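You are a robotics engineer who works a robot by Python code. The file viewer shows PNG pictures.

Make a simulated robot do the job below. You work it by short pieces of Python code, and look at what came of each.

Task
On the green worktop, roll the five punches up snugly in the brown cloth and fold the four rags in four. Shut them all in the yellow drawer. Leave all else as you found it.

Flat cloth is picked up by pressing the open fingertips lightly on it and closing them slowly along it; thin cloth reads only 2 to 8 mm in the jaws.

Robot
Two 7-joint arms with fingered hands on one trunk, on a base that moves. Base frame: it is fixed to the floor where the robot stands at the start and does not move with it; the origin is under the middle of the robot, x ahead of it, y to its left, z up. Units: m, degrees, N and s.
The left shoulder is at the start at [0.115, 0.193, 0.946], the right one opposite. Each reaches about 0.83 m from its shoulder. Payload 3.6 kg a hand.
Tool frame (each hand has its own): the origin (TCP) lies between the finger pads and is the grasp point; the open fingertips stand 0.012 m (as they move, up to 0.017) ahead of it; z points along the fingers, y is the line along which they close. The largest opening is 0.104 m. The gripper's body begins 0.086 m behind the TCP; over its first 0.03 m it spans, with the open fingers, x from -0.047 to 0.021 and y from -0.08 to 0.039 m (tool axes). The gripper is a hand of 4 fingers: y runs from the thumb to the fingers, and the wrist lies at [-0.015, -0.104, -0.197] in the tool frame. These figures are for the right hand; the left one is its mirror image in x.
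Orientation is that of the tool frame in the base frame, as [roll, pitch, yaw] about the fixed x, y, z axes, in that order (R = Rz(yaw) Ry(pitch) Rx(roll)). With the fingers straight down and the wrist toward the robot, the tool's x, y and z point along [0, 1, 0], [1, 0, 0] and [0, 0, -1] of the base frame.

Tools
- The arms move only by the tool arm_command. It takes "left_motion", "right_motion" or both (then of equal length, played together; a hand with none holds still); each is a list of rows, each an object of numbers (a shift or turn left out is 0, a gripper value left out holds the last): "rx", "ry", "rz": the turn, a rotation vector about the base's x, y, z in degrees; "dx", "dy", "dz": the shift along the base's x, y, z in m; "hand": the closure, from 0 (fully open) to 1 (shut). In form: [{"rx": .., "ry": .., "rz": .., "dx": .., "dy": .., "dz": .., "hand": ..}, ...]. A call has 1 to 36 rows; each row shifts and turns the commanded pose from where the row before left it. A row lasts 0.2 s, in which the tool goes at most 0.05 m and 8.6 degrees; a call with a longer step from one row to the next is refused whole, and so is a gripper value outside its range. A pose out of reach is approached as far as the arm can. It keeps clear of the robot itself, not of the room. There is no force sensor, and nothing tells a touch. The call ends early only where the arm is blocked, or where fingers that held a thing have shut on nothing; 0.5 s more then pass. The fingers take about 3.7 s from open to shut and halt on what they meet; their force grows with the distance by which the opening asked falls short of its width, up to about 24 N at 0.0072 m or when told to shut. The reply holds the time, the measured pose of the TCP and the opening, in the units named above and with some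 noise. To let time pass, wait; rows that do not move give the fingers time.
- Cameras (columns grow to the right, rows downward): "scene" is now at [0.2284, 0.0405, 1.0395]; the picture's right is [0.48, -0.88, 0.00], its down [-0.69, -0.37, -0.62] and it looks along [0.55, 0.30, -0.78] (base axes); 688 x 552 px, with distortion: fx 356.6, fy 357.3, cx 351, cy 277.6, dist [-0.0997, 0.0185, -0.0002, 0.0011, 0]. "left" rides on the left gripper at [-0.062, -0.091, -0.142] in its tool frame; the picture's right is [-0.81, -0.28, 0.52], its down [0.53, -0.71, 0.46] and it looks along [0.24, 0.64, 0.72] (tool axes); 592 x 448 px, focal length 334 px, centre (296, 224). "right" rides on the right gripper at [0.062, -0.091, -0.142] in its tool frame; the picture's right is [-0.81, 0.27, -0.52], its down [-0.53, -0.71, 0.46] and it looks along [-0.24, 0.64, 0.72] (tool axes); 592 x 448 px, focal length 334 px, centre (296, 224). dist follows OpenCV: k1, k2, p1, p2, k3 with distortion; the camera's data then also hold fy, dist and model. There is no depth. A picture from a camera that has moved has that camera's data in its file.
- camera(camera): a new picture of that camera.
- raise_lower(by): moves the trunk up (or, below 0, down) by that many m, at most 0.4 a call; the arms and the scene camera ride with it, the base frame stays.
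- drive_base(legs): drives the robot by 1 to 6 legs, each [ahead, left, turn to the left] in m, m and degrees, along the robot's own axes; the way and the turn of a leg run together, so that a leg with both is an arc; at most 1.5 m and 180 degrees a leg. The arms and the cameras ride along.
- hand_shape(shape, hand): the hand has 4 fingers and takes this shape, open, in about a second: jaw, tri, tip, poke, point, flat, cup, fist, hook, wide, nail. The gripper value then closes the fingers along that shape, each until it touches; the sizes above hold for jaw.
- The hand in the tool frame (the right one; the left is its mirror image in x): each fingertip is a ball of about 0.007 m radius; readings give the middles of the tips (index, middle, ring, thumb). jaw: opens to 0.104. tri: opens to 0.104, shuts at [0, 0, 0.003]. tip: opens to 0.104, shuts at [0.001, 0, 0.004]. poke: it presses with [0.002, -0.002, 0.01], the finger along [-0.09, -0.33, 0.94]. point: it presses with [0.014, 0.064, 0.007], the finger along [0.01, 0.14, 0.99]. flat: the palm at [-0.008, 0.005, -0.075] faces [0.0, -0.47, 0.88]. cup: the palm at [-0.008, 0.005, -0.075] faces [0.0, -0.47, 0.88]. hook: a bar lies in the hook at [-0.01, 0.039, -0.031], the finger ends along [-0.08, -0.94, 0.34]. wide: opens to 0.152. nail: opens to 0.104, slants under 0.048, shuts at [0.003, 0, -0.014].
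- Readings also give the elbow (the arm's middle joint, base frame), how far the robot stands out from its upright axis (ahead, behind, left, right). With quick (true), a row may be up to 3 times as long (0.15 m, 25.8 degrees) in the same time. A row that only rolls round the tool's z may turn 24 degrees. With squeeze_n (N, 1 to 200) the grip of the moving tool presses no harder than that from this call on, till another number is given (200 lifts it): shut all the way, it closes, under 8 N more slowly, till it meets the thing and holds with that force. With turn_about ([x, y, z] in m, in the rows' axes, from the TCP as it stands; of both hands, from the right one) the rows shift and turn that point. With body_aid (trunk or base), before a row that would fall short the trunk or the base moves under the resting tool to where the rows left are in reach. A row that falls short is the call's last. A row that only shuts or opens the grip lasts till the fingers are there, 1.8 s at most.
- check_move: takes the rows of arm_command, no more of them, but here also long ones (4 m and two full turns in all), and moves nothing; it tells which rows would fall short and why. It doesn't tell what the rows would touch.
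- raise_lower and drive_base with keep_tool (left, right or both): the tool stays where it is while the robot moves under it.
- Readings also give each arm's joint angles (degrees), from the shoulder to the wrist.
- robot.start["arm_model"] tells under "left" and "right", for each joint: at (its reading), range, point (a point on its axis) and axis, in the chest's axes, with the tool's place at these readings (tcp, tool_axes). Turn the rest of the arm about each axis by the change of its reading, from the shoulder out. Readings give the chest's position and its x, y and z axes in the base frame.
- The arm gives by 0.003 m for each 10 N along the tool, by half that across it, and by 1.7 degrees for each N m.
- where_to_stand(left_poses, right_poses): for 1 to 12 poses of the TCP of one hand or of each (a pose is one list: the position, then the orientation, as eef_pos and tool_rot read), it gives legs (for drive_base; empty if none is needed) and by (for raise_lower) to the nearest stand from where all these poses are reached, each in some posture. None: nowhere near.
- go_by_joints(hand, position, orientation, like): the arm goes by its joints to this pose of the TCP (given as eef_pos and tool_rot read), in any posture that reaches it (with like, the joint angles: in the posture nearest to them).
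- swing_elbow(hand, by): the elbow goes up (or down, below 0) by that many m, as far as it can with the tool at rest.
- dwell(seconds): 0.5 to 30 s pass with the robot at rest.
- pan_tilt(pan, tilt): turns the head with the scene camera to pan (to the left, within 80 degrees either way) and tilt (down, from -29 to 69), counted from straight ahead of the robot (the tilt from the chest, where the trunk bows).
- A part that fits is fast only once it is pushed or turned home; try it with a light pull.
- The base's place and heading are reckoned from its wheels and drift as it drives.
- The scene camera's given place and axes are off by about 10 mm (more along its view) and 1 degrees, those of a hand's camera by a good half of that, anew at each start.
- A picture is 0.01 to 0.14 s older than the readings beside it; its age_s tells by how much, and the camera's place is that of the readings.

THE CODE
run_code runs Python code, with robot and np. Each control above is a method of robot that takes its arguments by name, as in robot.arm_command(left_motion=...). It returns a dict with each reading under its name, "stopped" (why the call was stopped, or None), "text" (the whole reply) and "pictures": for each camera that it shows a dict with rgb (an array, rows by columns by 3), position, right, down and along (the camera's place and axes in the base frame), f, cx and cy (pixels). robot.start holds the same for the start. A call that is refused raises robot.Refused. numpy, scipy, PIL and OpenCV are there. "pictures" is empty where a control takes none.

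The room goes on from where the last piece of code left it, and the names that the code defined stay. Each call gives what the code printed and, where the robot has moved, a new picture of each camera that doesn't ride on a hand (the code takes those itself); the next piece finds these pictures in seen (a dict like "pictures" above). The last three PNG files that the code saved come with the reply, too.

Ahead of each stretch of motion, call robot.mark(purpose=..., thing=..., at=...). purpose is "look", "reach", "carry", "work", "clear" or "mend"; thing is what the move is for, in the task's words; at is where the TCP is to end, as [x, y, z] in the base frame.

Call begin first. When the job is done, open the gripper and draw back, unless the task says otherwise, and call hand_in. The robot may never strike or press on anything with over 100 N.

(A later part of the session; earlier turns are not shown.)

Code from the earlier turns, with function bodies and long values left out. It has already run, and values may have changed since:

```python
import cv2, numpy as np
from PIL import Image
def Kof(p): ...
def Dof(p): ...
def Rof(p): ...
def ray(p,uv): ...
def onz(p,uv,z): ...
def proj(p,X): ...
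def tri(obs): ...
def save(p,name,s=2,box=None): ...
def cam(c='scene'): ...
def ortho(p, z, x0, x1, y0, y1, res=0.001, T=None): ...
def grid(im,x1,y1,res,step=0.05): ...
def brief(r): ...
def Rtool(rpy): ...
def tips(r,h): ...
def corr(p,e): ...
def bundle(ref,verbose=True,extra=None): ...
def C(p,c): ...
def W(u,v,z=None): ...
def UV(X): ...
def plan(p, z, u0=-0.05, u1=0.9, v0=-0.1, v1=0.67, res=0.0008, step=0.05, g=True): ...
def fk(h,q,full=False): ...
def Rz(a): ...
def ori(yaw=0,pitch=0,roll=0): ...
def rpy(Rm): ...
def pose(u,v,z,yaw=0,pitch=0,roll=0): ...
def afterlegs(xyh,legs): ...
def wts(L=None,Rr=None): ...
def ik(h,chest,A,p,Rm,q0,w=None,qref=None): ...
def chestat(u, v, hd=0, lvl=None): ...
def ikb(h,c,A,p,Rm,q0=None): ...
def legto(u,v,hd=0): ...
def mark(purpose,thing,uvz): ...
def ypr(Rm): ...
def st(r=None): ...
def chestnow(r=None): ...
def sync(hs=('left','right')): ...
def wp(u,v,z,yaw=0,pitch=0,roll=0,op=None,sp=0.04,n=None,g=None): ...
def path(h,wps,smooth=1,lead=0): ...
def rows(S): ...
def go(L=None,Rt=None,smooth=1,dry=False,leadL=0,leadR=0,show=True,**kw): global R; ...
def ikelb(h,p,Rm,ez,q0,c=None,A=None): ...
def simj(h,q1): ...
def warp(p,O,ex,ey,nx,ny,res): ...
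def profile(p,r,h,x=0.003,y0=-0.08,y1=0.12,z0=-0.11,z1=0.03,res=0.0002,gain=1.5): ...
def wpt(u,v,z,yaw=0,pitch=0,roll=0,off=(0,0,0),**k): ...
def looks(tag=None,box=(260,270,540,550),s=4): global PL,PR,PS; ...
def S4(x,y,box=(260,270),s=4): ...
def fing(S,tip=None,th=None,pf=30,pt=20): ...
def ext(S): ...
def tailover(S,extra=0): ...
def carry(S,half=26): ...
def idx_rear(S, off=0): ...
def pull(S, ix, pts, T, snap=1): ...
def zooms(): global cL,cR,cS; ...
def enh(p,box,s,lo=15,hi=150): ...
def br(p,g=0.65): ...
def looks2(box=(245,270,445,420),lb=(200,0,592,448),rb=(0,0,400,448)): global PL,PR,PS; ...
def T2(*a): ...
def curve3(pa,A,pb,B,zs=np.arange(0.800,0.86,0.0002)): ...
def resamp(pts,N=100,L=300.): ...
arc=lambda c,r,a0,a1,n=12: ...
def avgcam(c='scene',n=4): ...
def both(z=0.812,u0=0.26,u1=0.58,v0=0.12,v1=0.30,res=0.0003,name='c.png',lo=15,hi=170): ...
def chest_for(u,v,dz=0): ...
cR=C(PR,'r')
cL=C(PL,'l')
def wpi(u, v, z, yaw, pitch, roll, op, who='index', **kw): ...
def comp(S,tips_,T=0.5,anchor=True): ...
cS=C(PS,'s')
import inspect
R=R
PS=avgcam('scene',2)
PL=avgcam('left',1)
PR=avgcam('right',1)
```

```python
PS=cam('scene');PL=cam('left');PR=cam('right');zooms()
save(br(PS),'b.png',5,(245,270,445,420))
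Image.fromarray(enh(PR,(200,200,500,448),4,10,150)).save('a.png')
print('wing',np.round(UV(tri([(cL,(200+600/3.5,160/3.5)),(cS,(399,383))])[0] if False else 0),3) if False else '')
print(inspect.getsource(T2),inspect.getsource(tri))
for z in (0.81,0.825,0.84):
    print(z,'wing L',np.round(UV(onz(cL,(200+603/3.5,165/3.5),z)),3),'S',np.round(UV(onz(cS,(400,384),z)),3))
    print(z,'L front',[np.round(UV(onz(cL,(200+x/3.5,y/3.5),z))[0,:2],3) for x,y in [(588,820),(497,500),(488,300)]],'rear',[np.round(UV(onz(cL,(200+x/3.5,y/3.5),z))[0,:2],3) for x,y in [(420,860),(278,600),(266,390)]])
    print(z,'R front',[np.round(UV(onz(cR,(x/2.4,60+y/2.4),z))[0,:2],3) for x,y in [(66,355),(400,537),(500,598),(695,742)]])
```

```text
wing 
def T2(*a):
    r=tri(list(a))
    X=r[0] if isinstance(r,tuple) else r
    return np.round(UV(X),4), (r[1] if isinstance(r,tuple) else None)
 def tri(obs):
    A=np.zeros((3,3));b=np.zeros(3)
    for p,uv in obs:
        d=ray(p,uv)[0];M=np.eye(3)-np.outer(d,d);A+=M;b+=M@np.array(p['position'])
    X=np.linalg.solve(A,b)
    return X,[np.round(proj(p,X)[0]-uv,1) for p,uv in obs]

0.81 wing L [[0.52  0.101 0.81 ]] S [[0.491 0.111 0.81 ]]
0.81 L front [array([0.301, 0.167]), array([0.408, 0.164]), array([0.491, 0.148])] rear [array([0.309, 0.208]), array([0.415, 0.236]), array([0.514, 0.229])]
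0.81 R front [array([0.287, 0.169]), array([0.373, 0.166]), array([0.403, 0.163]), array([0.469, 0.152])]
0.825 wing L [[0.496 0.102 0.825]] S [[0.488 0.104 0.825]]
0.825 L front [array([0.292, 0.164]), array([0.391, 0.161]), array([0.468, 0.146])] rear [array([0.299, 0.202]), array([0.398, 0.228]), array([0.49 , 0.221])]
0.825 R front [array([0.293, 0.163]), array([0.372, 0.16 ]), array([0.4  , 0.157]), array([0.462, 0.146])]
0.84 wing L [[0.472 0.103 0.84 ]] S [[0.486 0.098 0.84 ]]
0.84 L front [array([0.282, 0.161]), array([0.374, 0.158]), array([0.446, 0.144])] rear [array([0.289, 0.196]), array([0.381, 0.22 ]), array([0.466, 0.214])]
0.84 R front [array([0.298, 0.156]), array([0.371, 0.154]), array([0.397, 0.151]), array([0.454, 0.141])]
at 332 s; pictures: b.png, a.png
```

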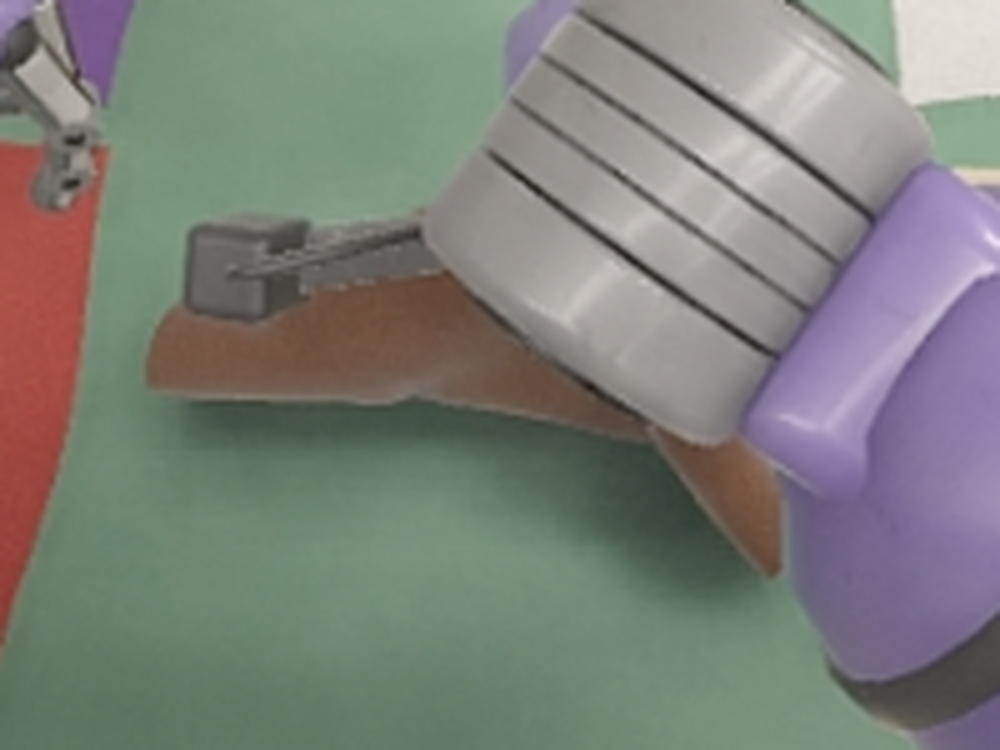

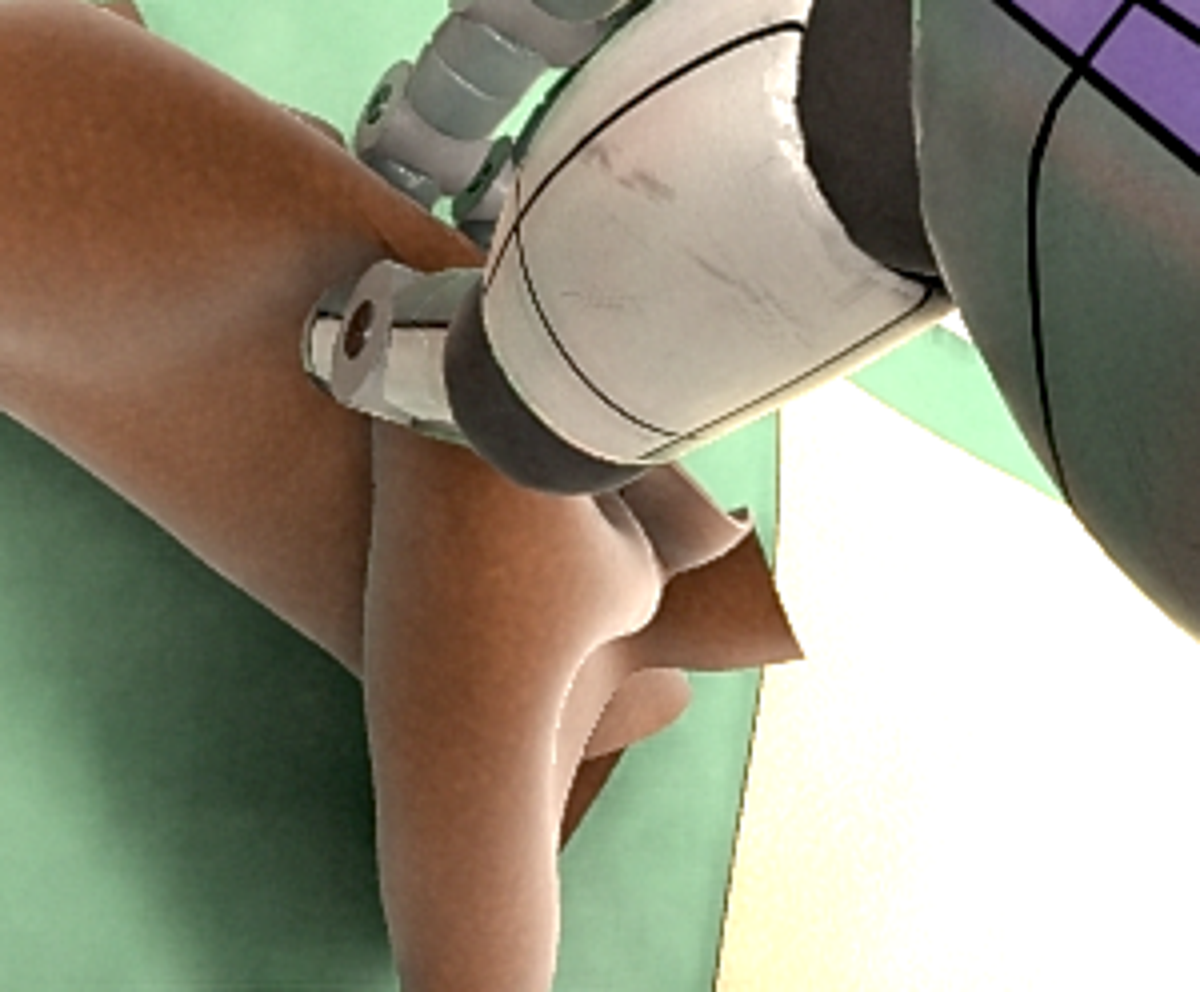

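```python
cL0,cR0,cS0=cL,cR,cS
go(Rt=[wp(0.426,0.174,0.892,-1,0.5,g=1,n=5)],squeeze_n=10)
print(R['right_fingertips'])
PS=cam('scene');PL=avgcam('left',1);PR=avgcam('right',1);zooms()
Image.fromarray(np.hstack([enh(cL0,(200,0,420,300),3.2,20,200),enh(PL,(200,0,420,300),3.2,20,200)])).save('a.png')
Image.fromarray(enh(PR,(0,60,500,448),2.4,20,170)).save('b.png')
Image.fromarray(np.hstack([enh(cS0,(255,270,425,400),4,10,200),enh(PS,(255,270,425,400),4,10,200)])).save('c.png')
```

```text
left uvz [0.2442 0.1903 0.8905] ypr [-79.9  -0.2  -0.2] open 0.0357 tip q [ 54.  38. -30.  92.  77. -81. -53.] elb [ 0.03 -0.08  1.04]
right uvz [0.4269 0.1739 0.8917] ypr [-1.4  0.5  0. ] open 0.0049 jaw q [ 51.  18. -52. 114.   5. -96.  56.] elb [ 0.67 -0.07  0.99]
t 333.7 base [ 0.4035 -0.287 ] 0.3 chest [ 0.4064 -0.2566  1.2489]
 err right [ 0.9 -0.1 -0.3] tips z [0.8819 0.8819 0.8841 0.8828]
[[0.005, 0.0102, 0.0029], [-0.0114, 0.0074, 0.0029], [-0.0279, 0.0048, 0.0006], [0.0013, -0.0049, 0.0019]]
at 335 s; pictures: scene, a.png, b.png, c.png
```

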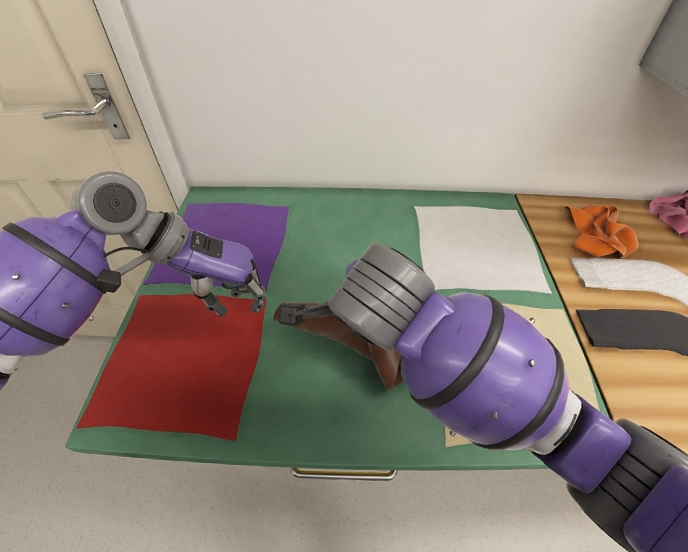

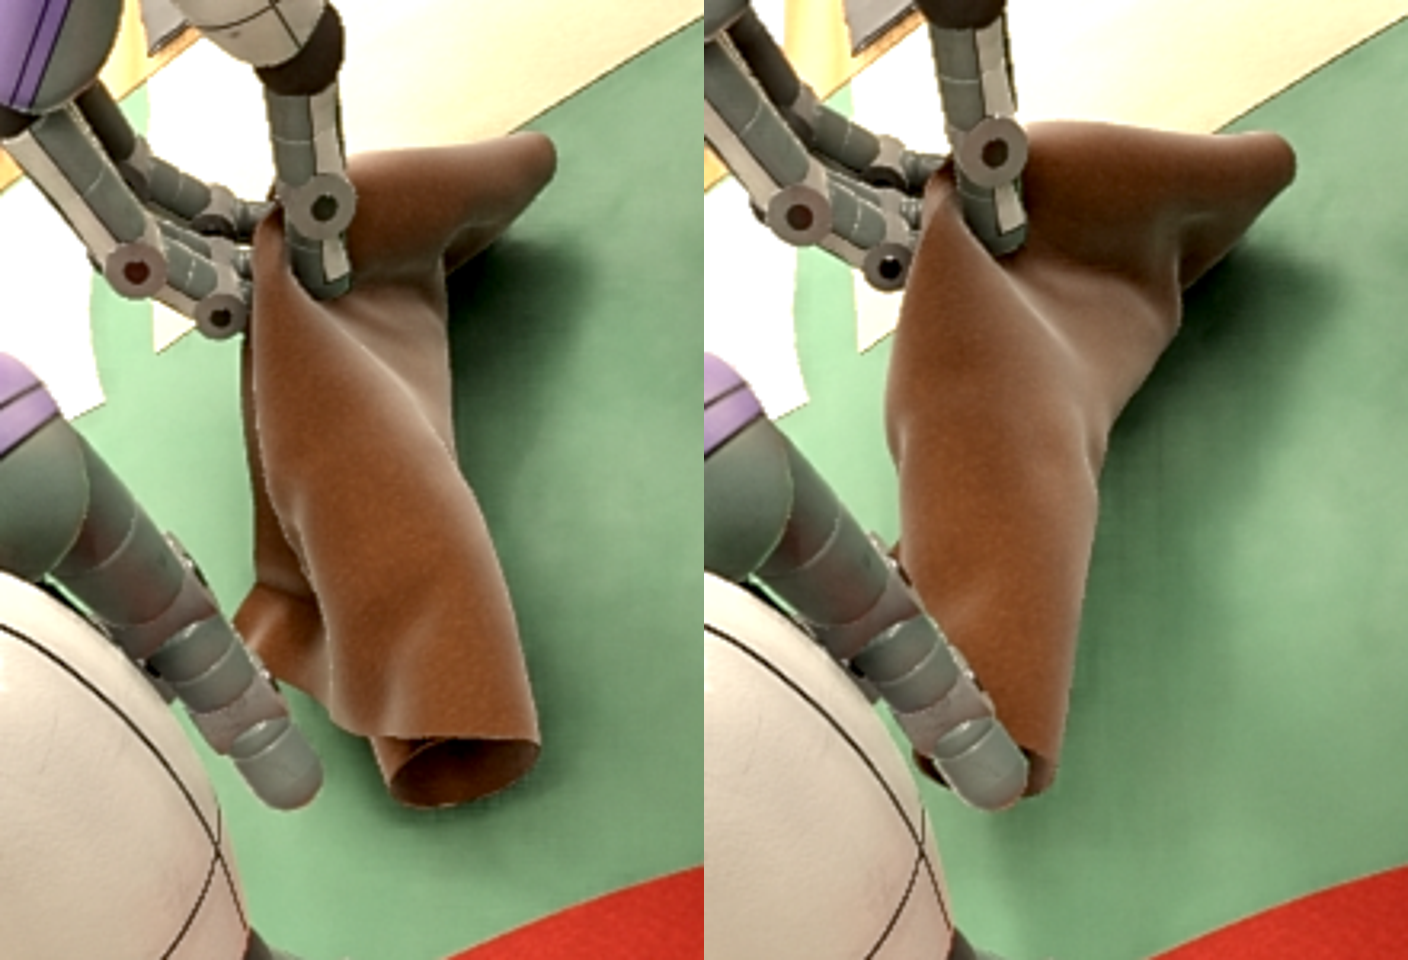

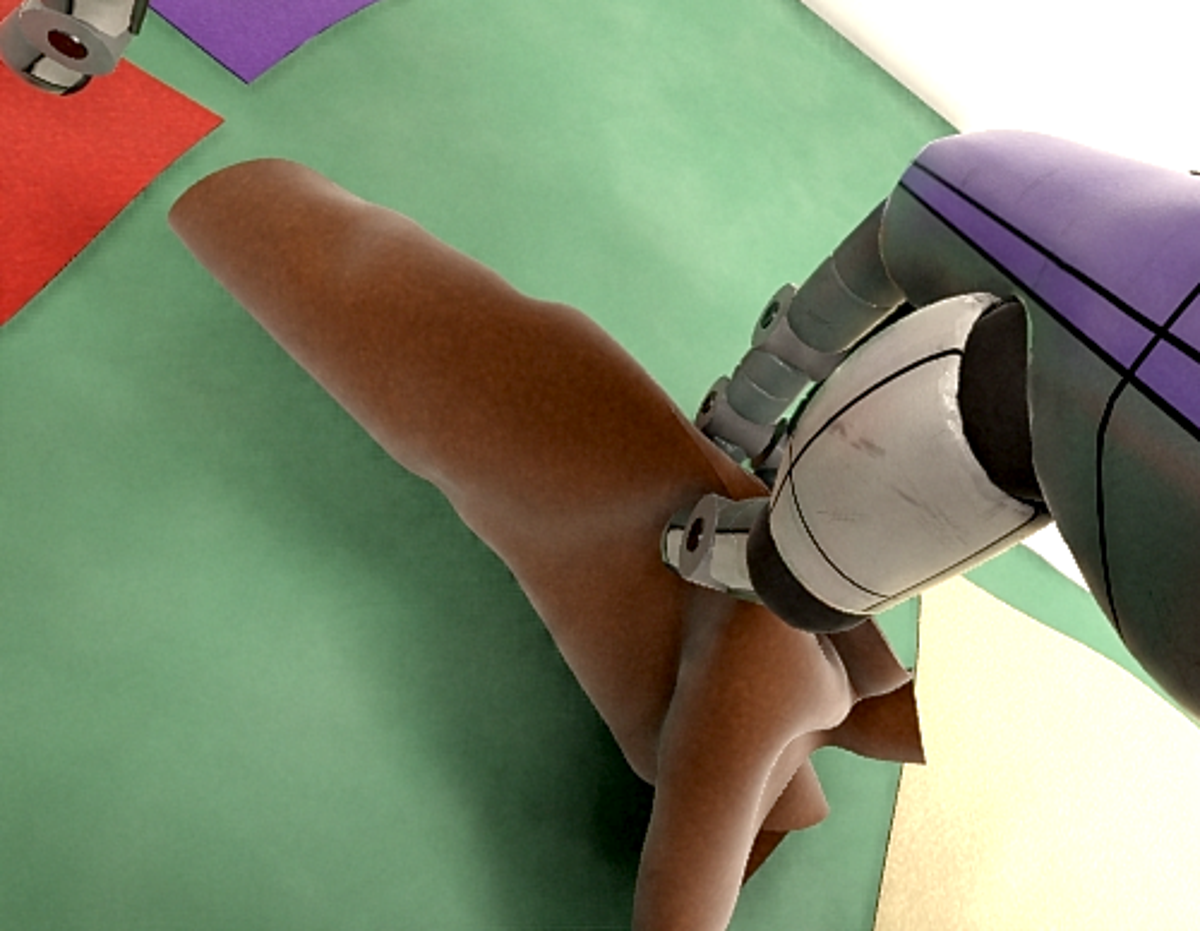

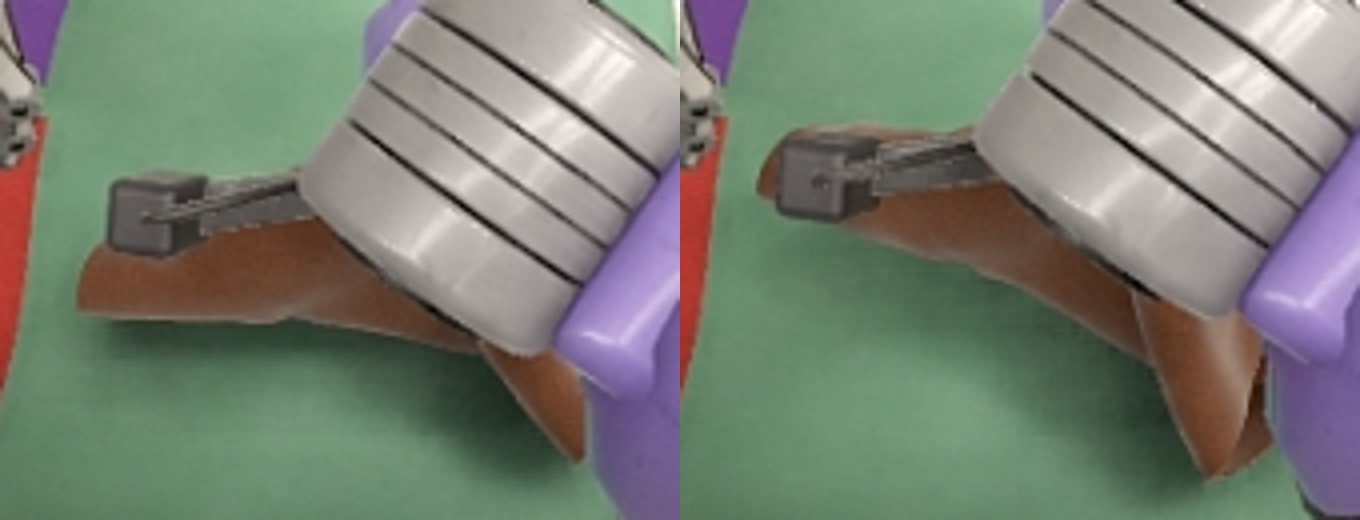

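```python
print('left end front',T2((cR,(70,149.6)),(cS,(274.3,317)),(cL,(310.6,240.6))))
print('handle end front',T2((cR,(650/2.4,60+780/2.4)),(cS,(255+(1147-680)/4,270+360/4)),(cL,(200+(1180-704)/3.2,322/3.2))))
print('kink',T2((cR,(440/2.4,60+487/2.4)),(cS,(255+(968-680)/4,270+262/4)),(cL,(200+(1100-704)/3.2,465/3.2))))
print('wing',T2((cS,(255+(1215-680)/4,270+478/4)),(cL,(200+(1294-704)/3.2,165/3.2))))
for z in (0.81,0.83,0.85,0.87): print(z,np.round(UV(onz(cR,(925/2.4,60+762/2.4),z)),3),np.round(UV(onz(cR,(828/2.4,60+812/2.4),z)),3))
```

```text
left end front (array([0.2894, 0.1992, 0.8518]), [array([0.7, 0.4]), array([-0.5,  1.1]), array([-2.6, -0.3])])
handle end front (array([0.4524, 0.1422, 0.8207]), [array([-10.2, -10.6]), array([3.3, 1.9]), array([-0.9, -4.9])])
kink (array([0.3751, 0.1725, 0.8466]), [array([1.7, 1.9]), array([-0.9,  0. ]), array([-0.7,  0.3])])
wing (array([0.4711, 0.0944, 0.8288]), [array([ 0.2, -0.4]), array([ 0.7, -0. ])])
0.81 [[0.567 0.185 0.81 ]] [[0.529 0.155 0.81 ]]
0.83 [[0.548 0.175 0.83 ]] [[0.514 0.148 0.83 ]]
0.85 [[0.53  0.166 0.85 ]] [[0.499 0.142 0.85 ]]
0.87 [[0.512 0.157 0.87 ]] [[0.484 0.135 0.87 ]]
at 335 s; pictures: none, as the robot has not moved
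```

```python
mark('work','set the gathered punches down in the brown cloth',(0.426,0.158,0.868))
go(Rt=[wp(0.426,0.160,0.891,14,2,g=1,n=6),wp(0.426,0.158,0.890,17,2,g=1,n=2),wp(0.426,0.158,0.868,17,2,g=1,n=6)],squeeze_n=10)
print(R['right_fingertips'])
PS=cam('scene');PL=avgcam('left',1);PR=avgcam('right',1);zooms()
Image.fromarray(enh(PL,(200,0,440,300),3.2,20,200)).save('a.png')
Image.fromarray(enh(PR,(0,60,500,448),2.4,20,170)).save('b.png')
both(z=0.812,u0=0.26,u1=0.58,v0=0.07,v1=0.26)
```

```text
left uvz [0.2441 0.1901 0.8905] ypr [-79.9  -0.2  -0.2] open 0.0357 tip q [ 54.  38. -30.  92.  77. -81. -53.] elb [ 0.03 -0.08  1.04]
right uvz [0.4263 0.1577 0.8684] ypr [16.8  1.9 -0.4] open 0.0049 jaw q [ 49.  26. -54. 116.  13. -80.  45.] elb [ 0.72 -0.09  0.99]
t 337.8 base [ 0.4035 -0.287 ] 0.3 chest [ 0.4064 -0.2566  1.2485]
 err right [ 0.3 -0.3  0.4] tips z [0.8589 0.8587 0.8608 0.8593]
[[0.005, 0.0102, 0.0029], [-0.0114, 0.0074, 0.0029], [-0.0279, 0.0048, 0.0006], [0.0013, -0.0049, 0.0019]]
at 338 s; pictures: scene, a.png, b.png, c.png
```

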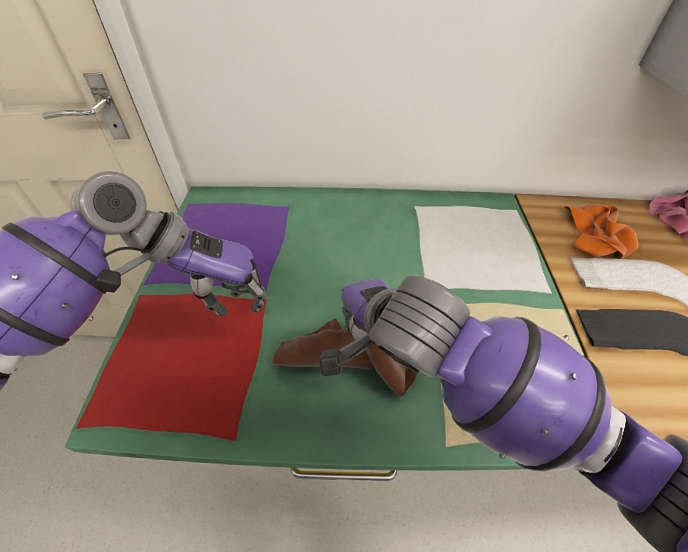

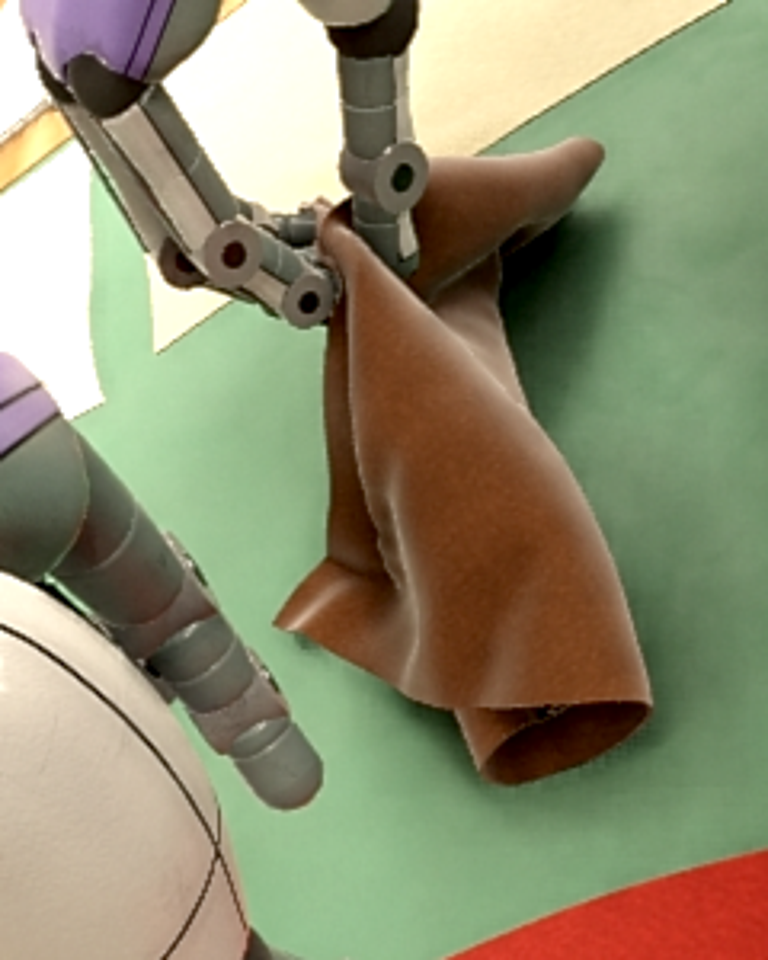

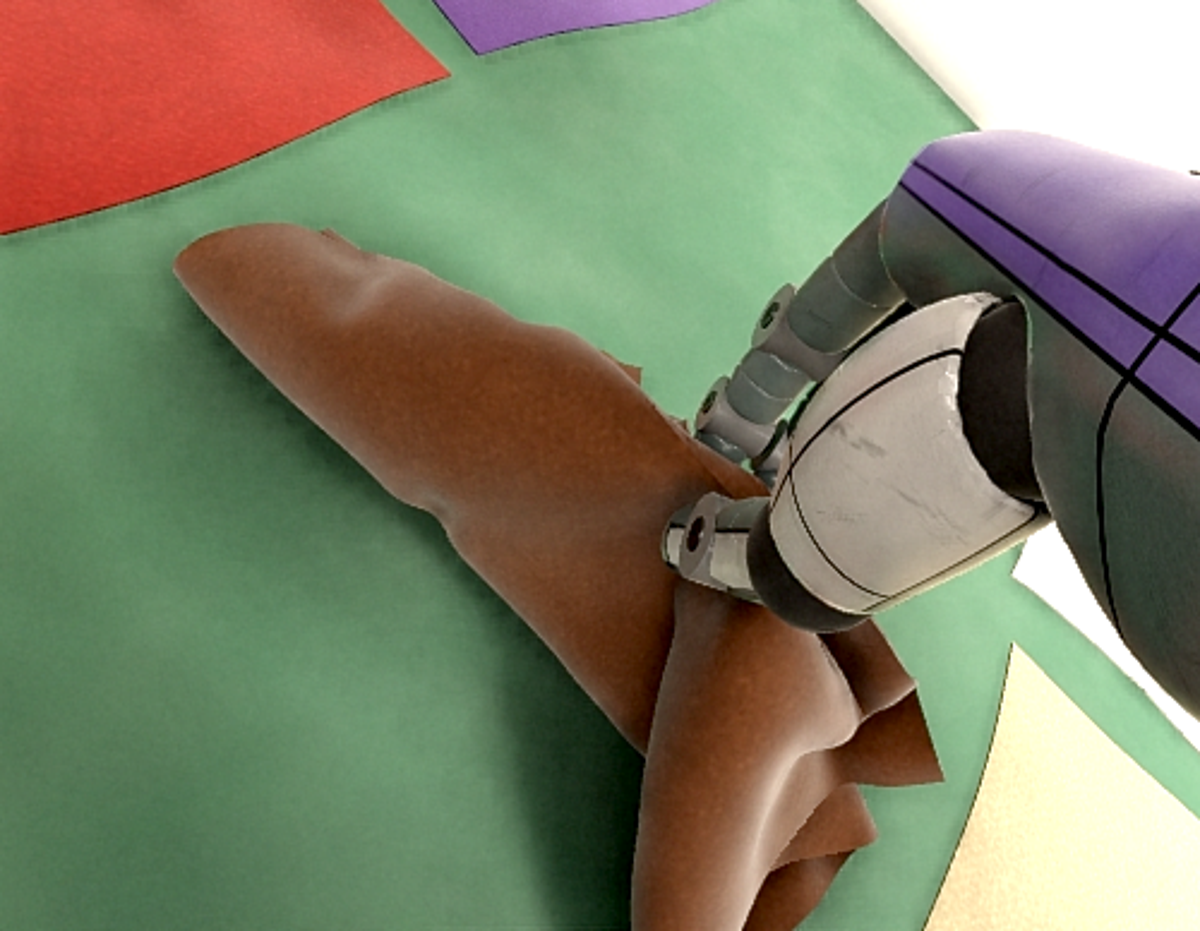

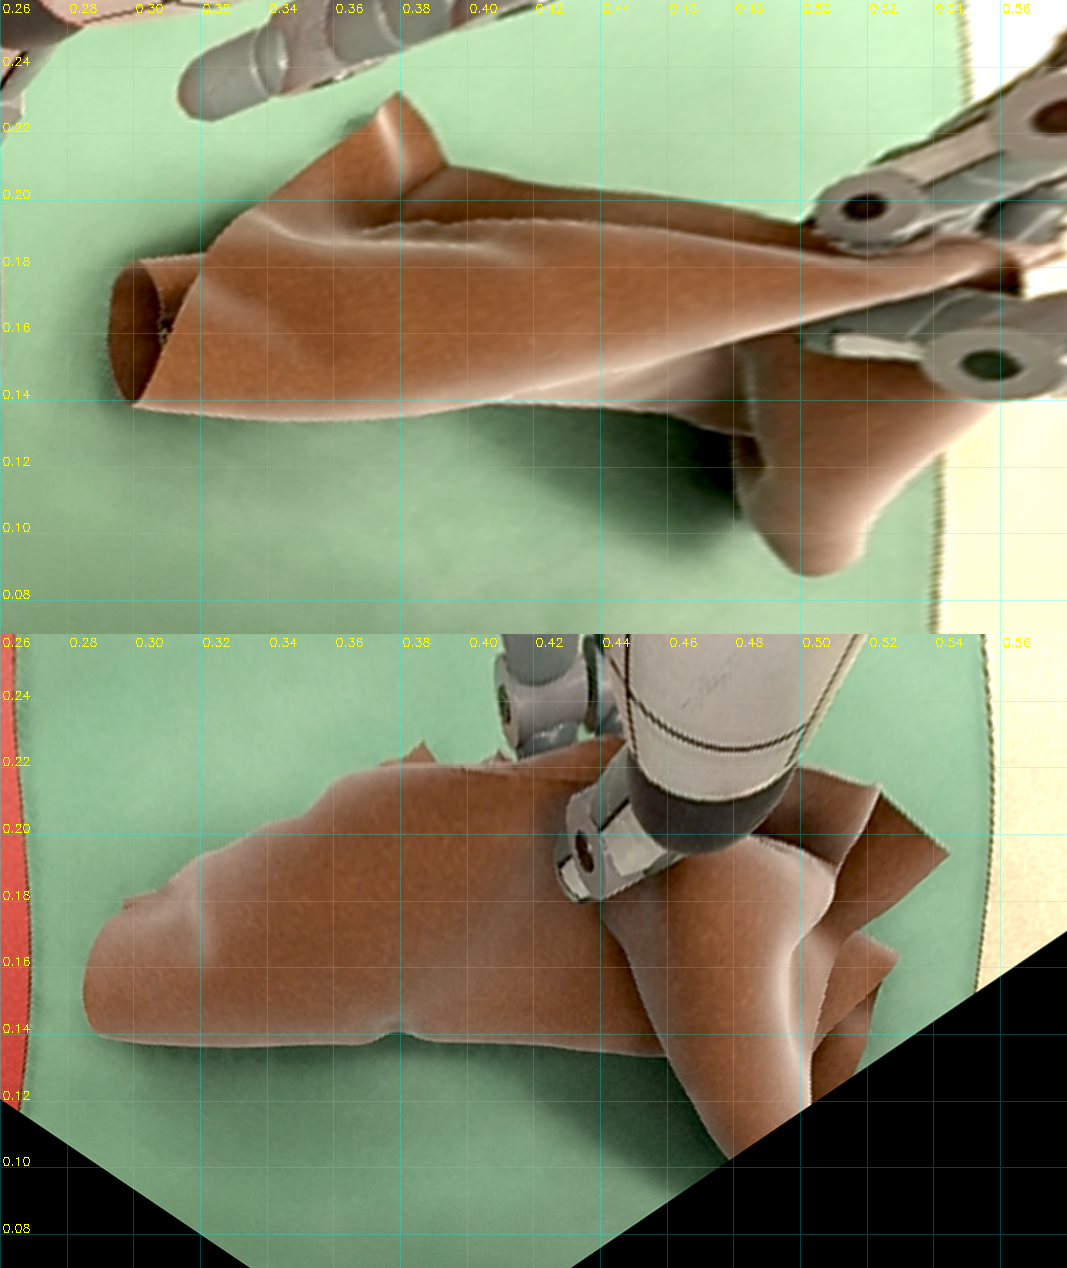

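```python
mark('work','lay the inner flap of the brown cloth over the punches',(0.425,0.127,0.838))
go(Rt=[wp(0.426,0.141,0.858,10,12,g=1,n=4),wp(0.425,0.127,0.838,3,22,g=1,n=5)],squeeze_n=8,show=False)
mark('clear','brown cloth',(0.43,0.115,0.885))
go(Rt=[wp(0.425,0.123,0.838,3,22,op=0.026,n=5),wp(0.425,0.123,0.839,3,22,op=0.028,n=1),wp(0.425,0.116,0.862,3,16,op=0.032,n=3),wp(0.44,0.115,0.89,10,6,op=0.036,n=3)])
PS=cam('scene');PL=avgcam('left',2);PR=avgcam('right',2);zooms()
Image.fromarray(enh(PL,(200,0,460,300),3.2,20,200)).save('a.png')
Image.fromarray(enh(PR,(0,60,500,448),2.4,20,170)).save('b.png')
both(z=0.812,u0=0.26,u1=0.58,v0=0.07,v1=0.26)
```

```text
left uvz [0.2442 0.19   0.8906] ypr [-79.9  -0.2  -0.2] open 0.0357 tip q [ 54.  38. -30.  92.  77. -81. -53.] elb [ 0.03 -0.08  1.04]
right uvz [0.4404 0.1142 0.8897] ypr [10.   6.1 -0.1] open 0.036 jaw q [ 40.  28. -53. 129.   0. -88.  50.] elb [ 0.72 -0.12  0.98]
t 344.3 base [ 0.4035 -0.287 ] 0.3 chest [ 0.4064 -0.2568  1.2488]
 err right [ 0.4 -0.8 -0.3] tips z [0.8815 0.881  0.8858 0.8771]
at 345 s; pictures: scene, a.png, b.png, c.png
```

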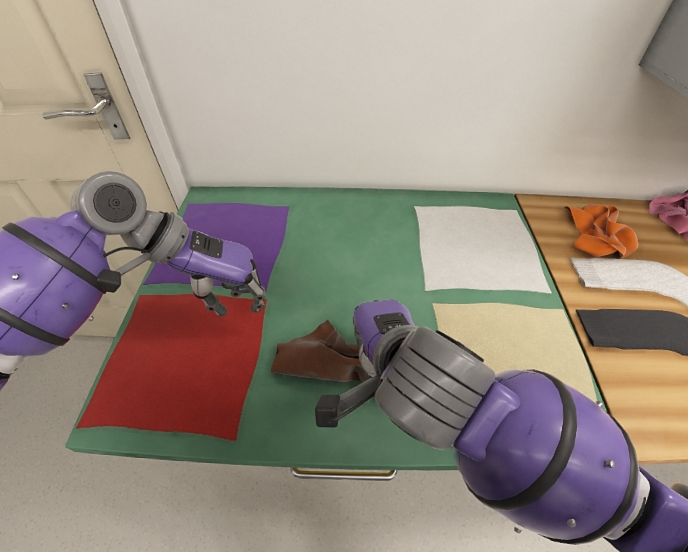

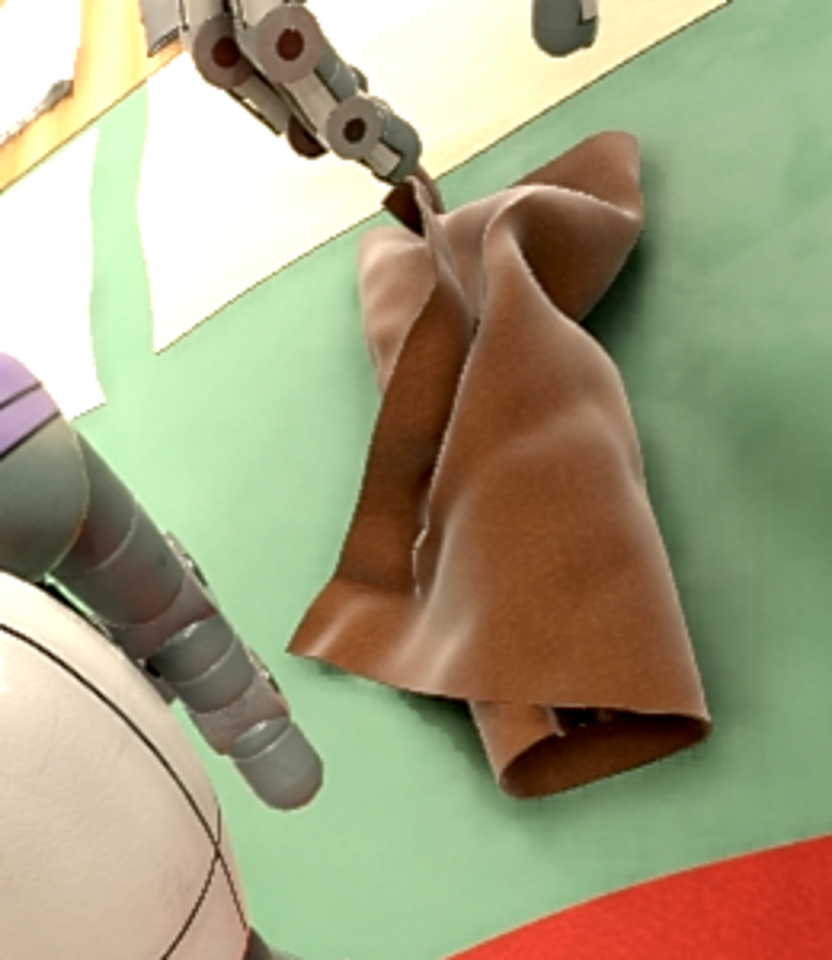

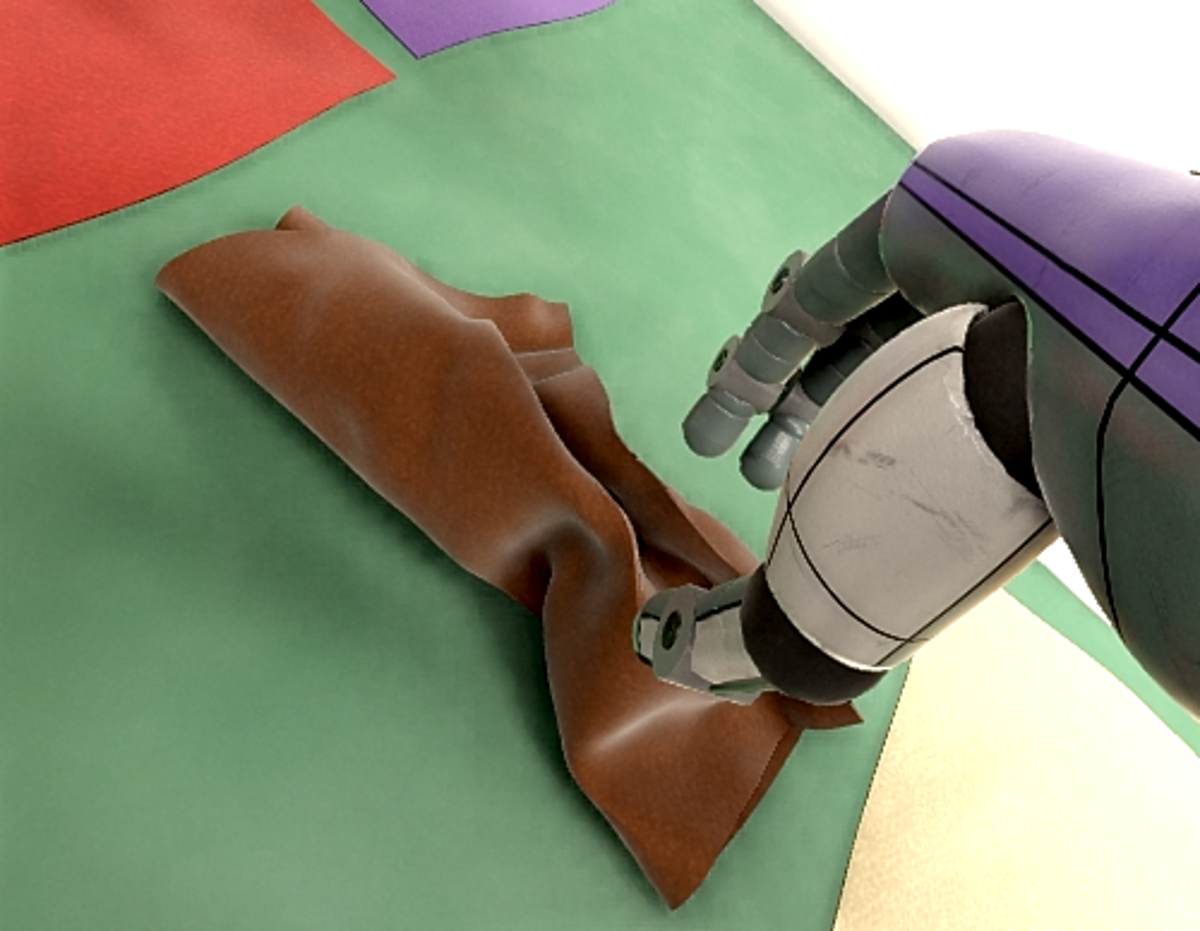

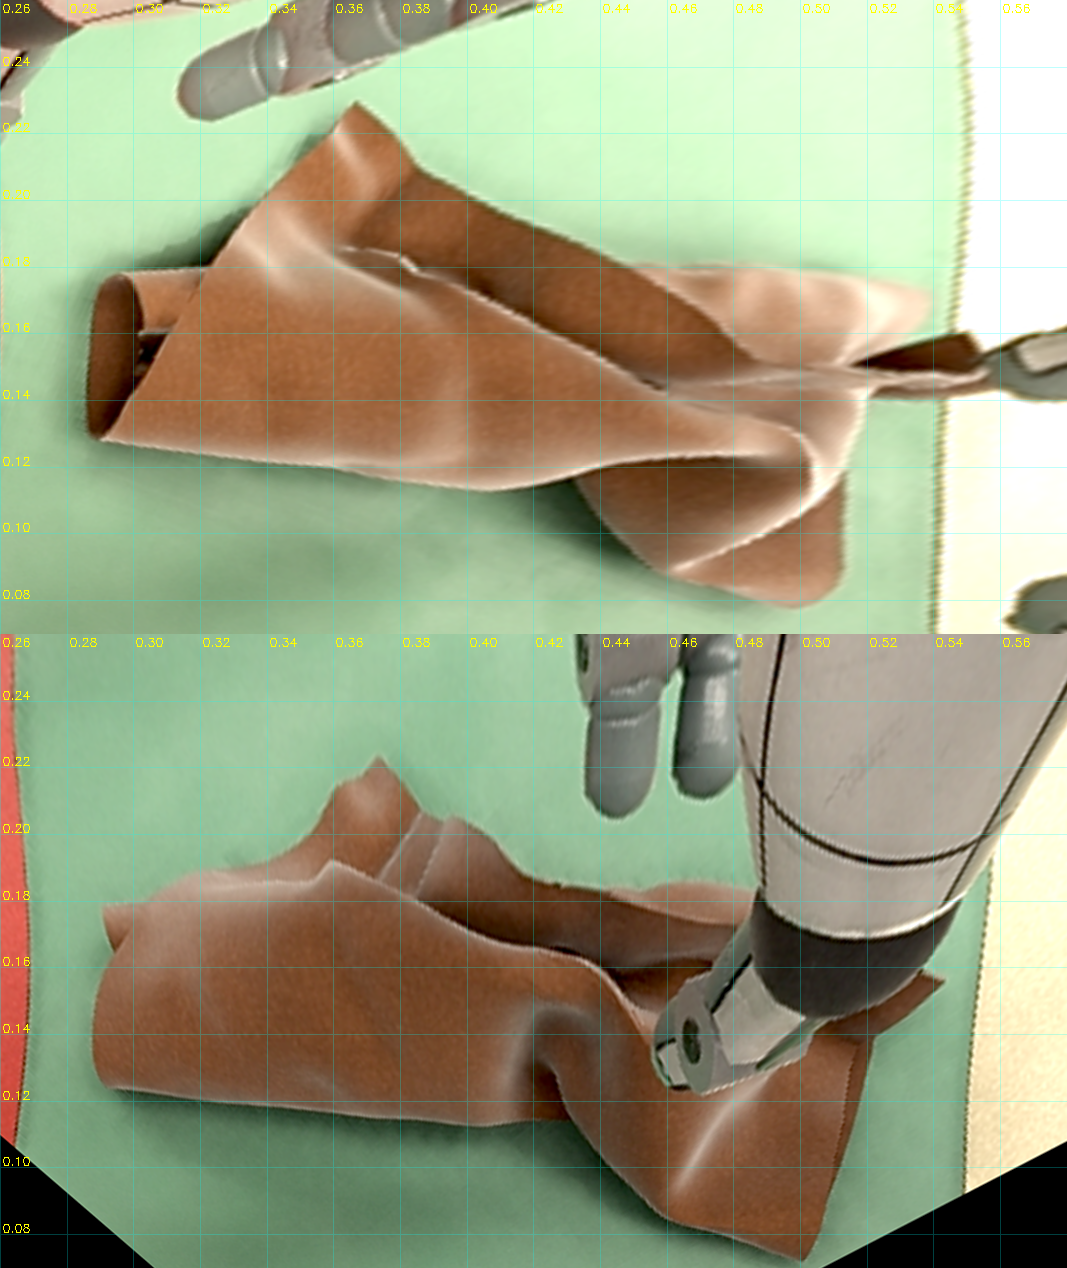

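```python
PL=avgcam('left',6);PR=avgcam('right',6);PS=avgcam('scene',4);zooms()
Image.fromarray(enh(PL,(280,30,410,220),7,20,200)).save('a.png')
Image.fromarray(enh(PR,(190,160,380,400),6,10,150)).save('b.png')
Image.fromarray(enh(PS,(260,305,400,400),9,10,170)).save('c.png')
```

```text
at 345 s; pictures: a.png, b.png, c.png
```

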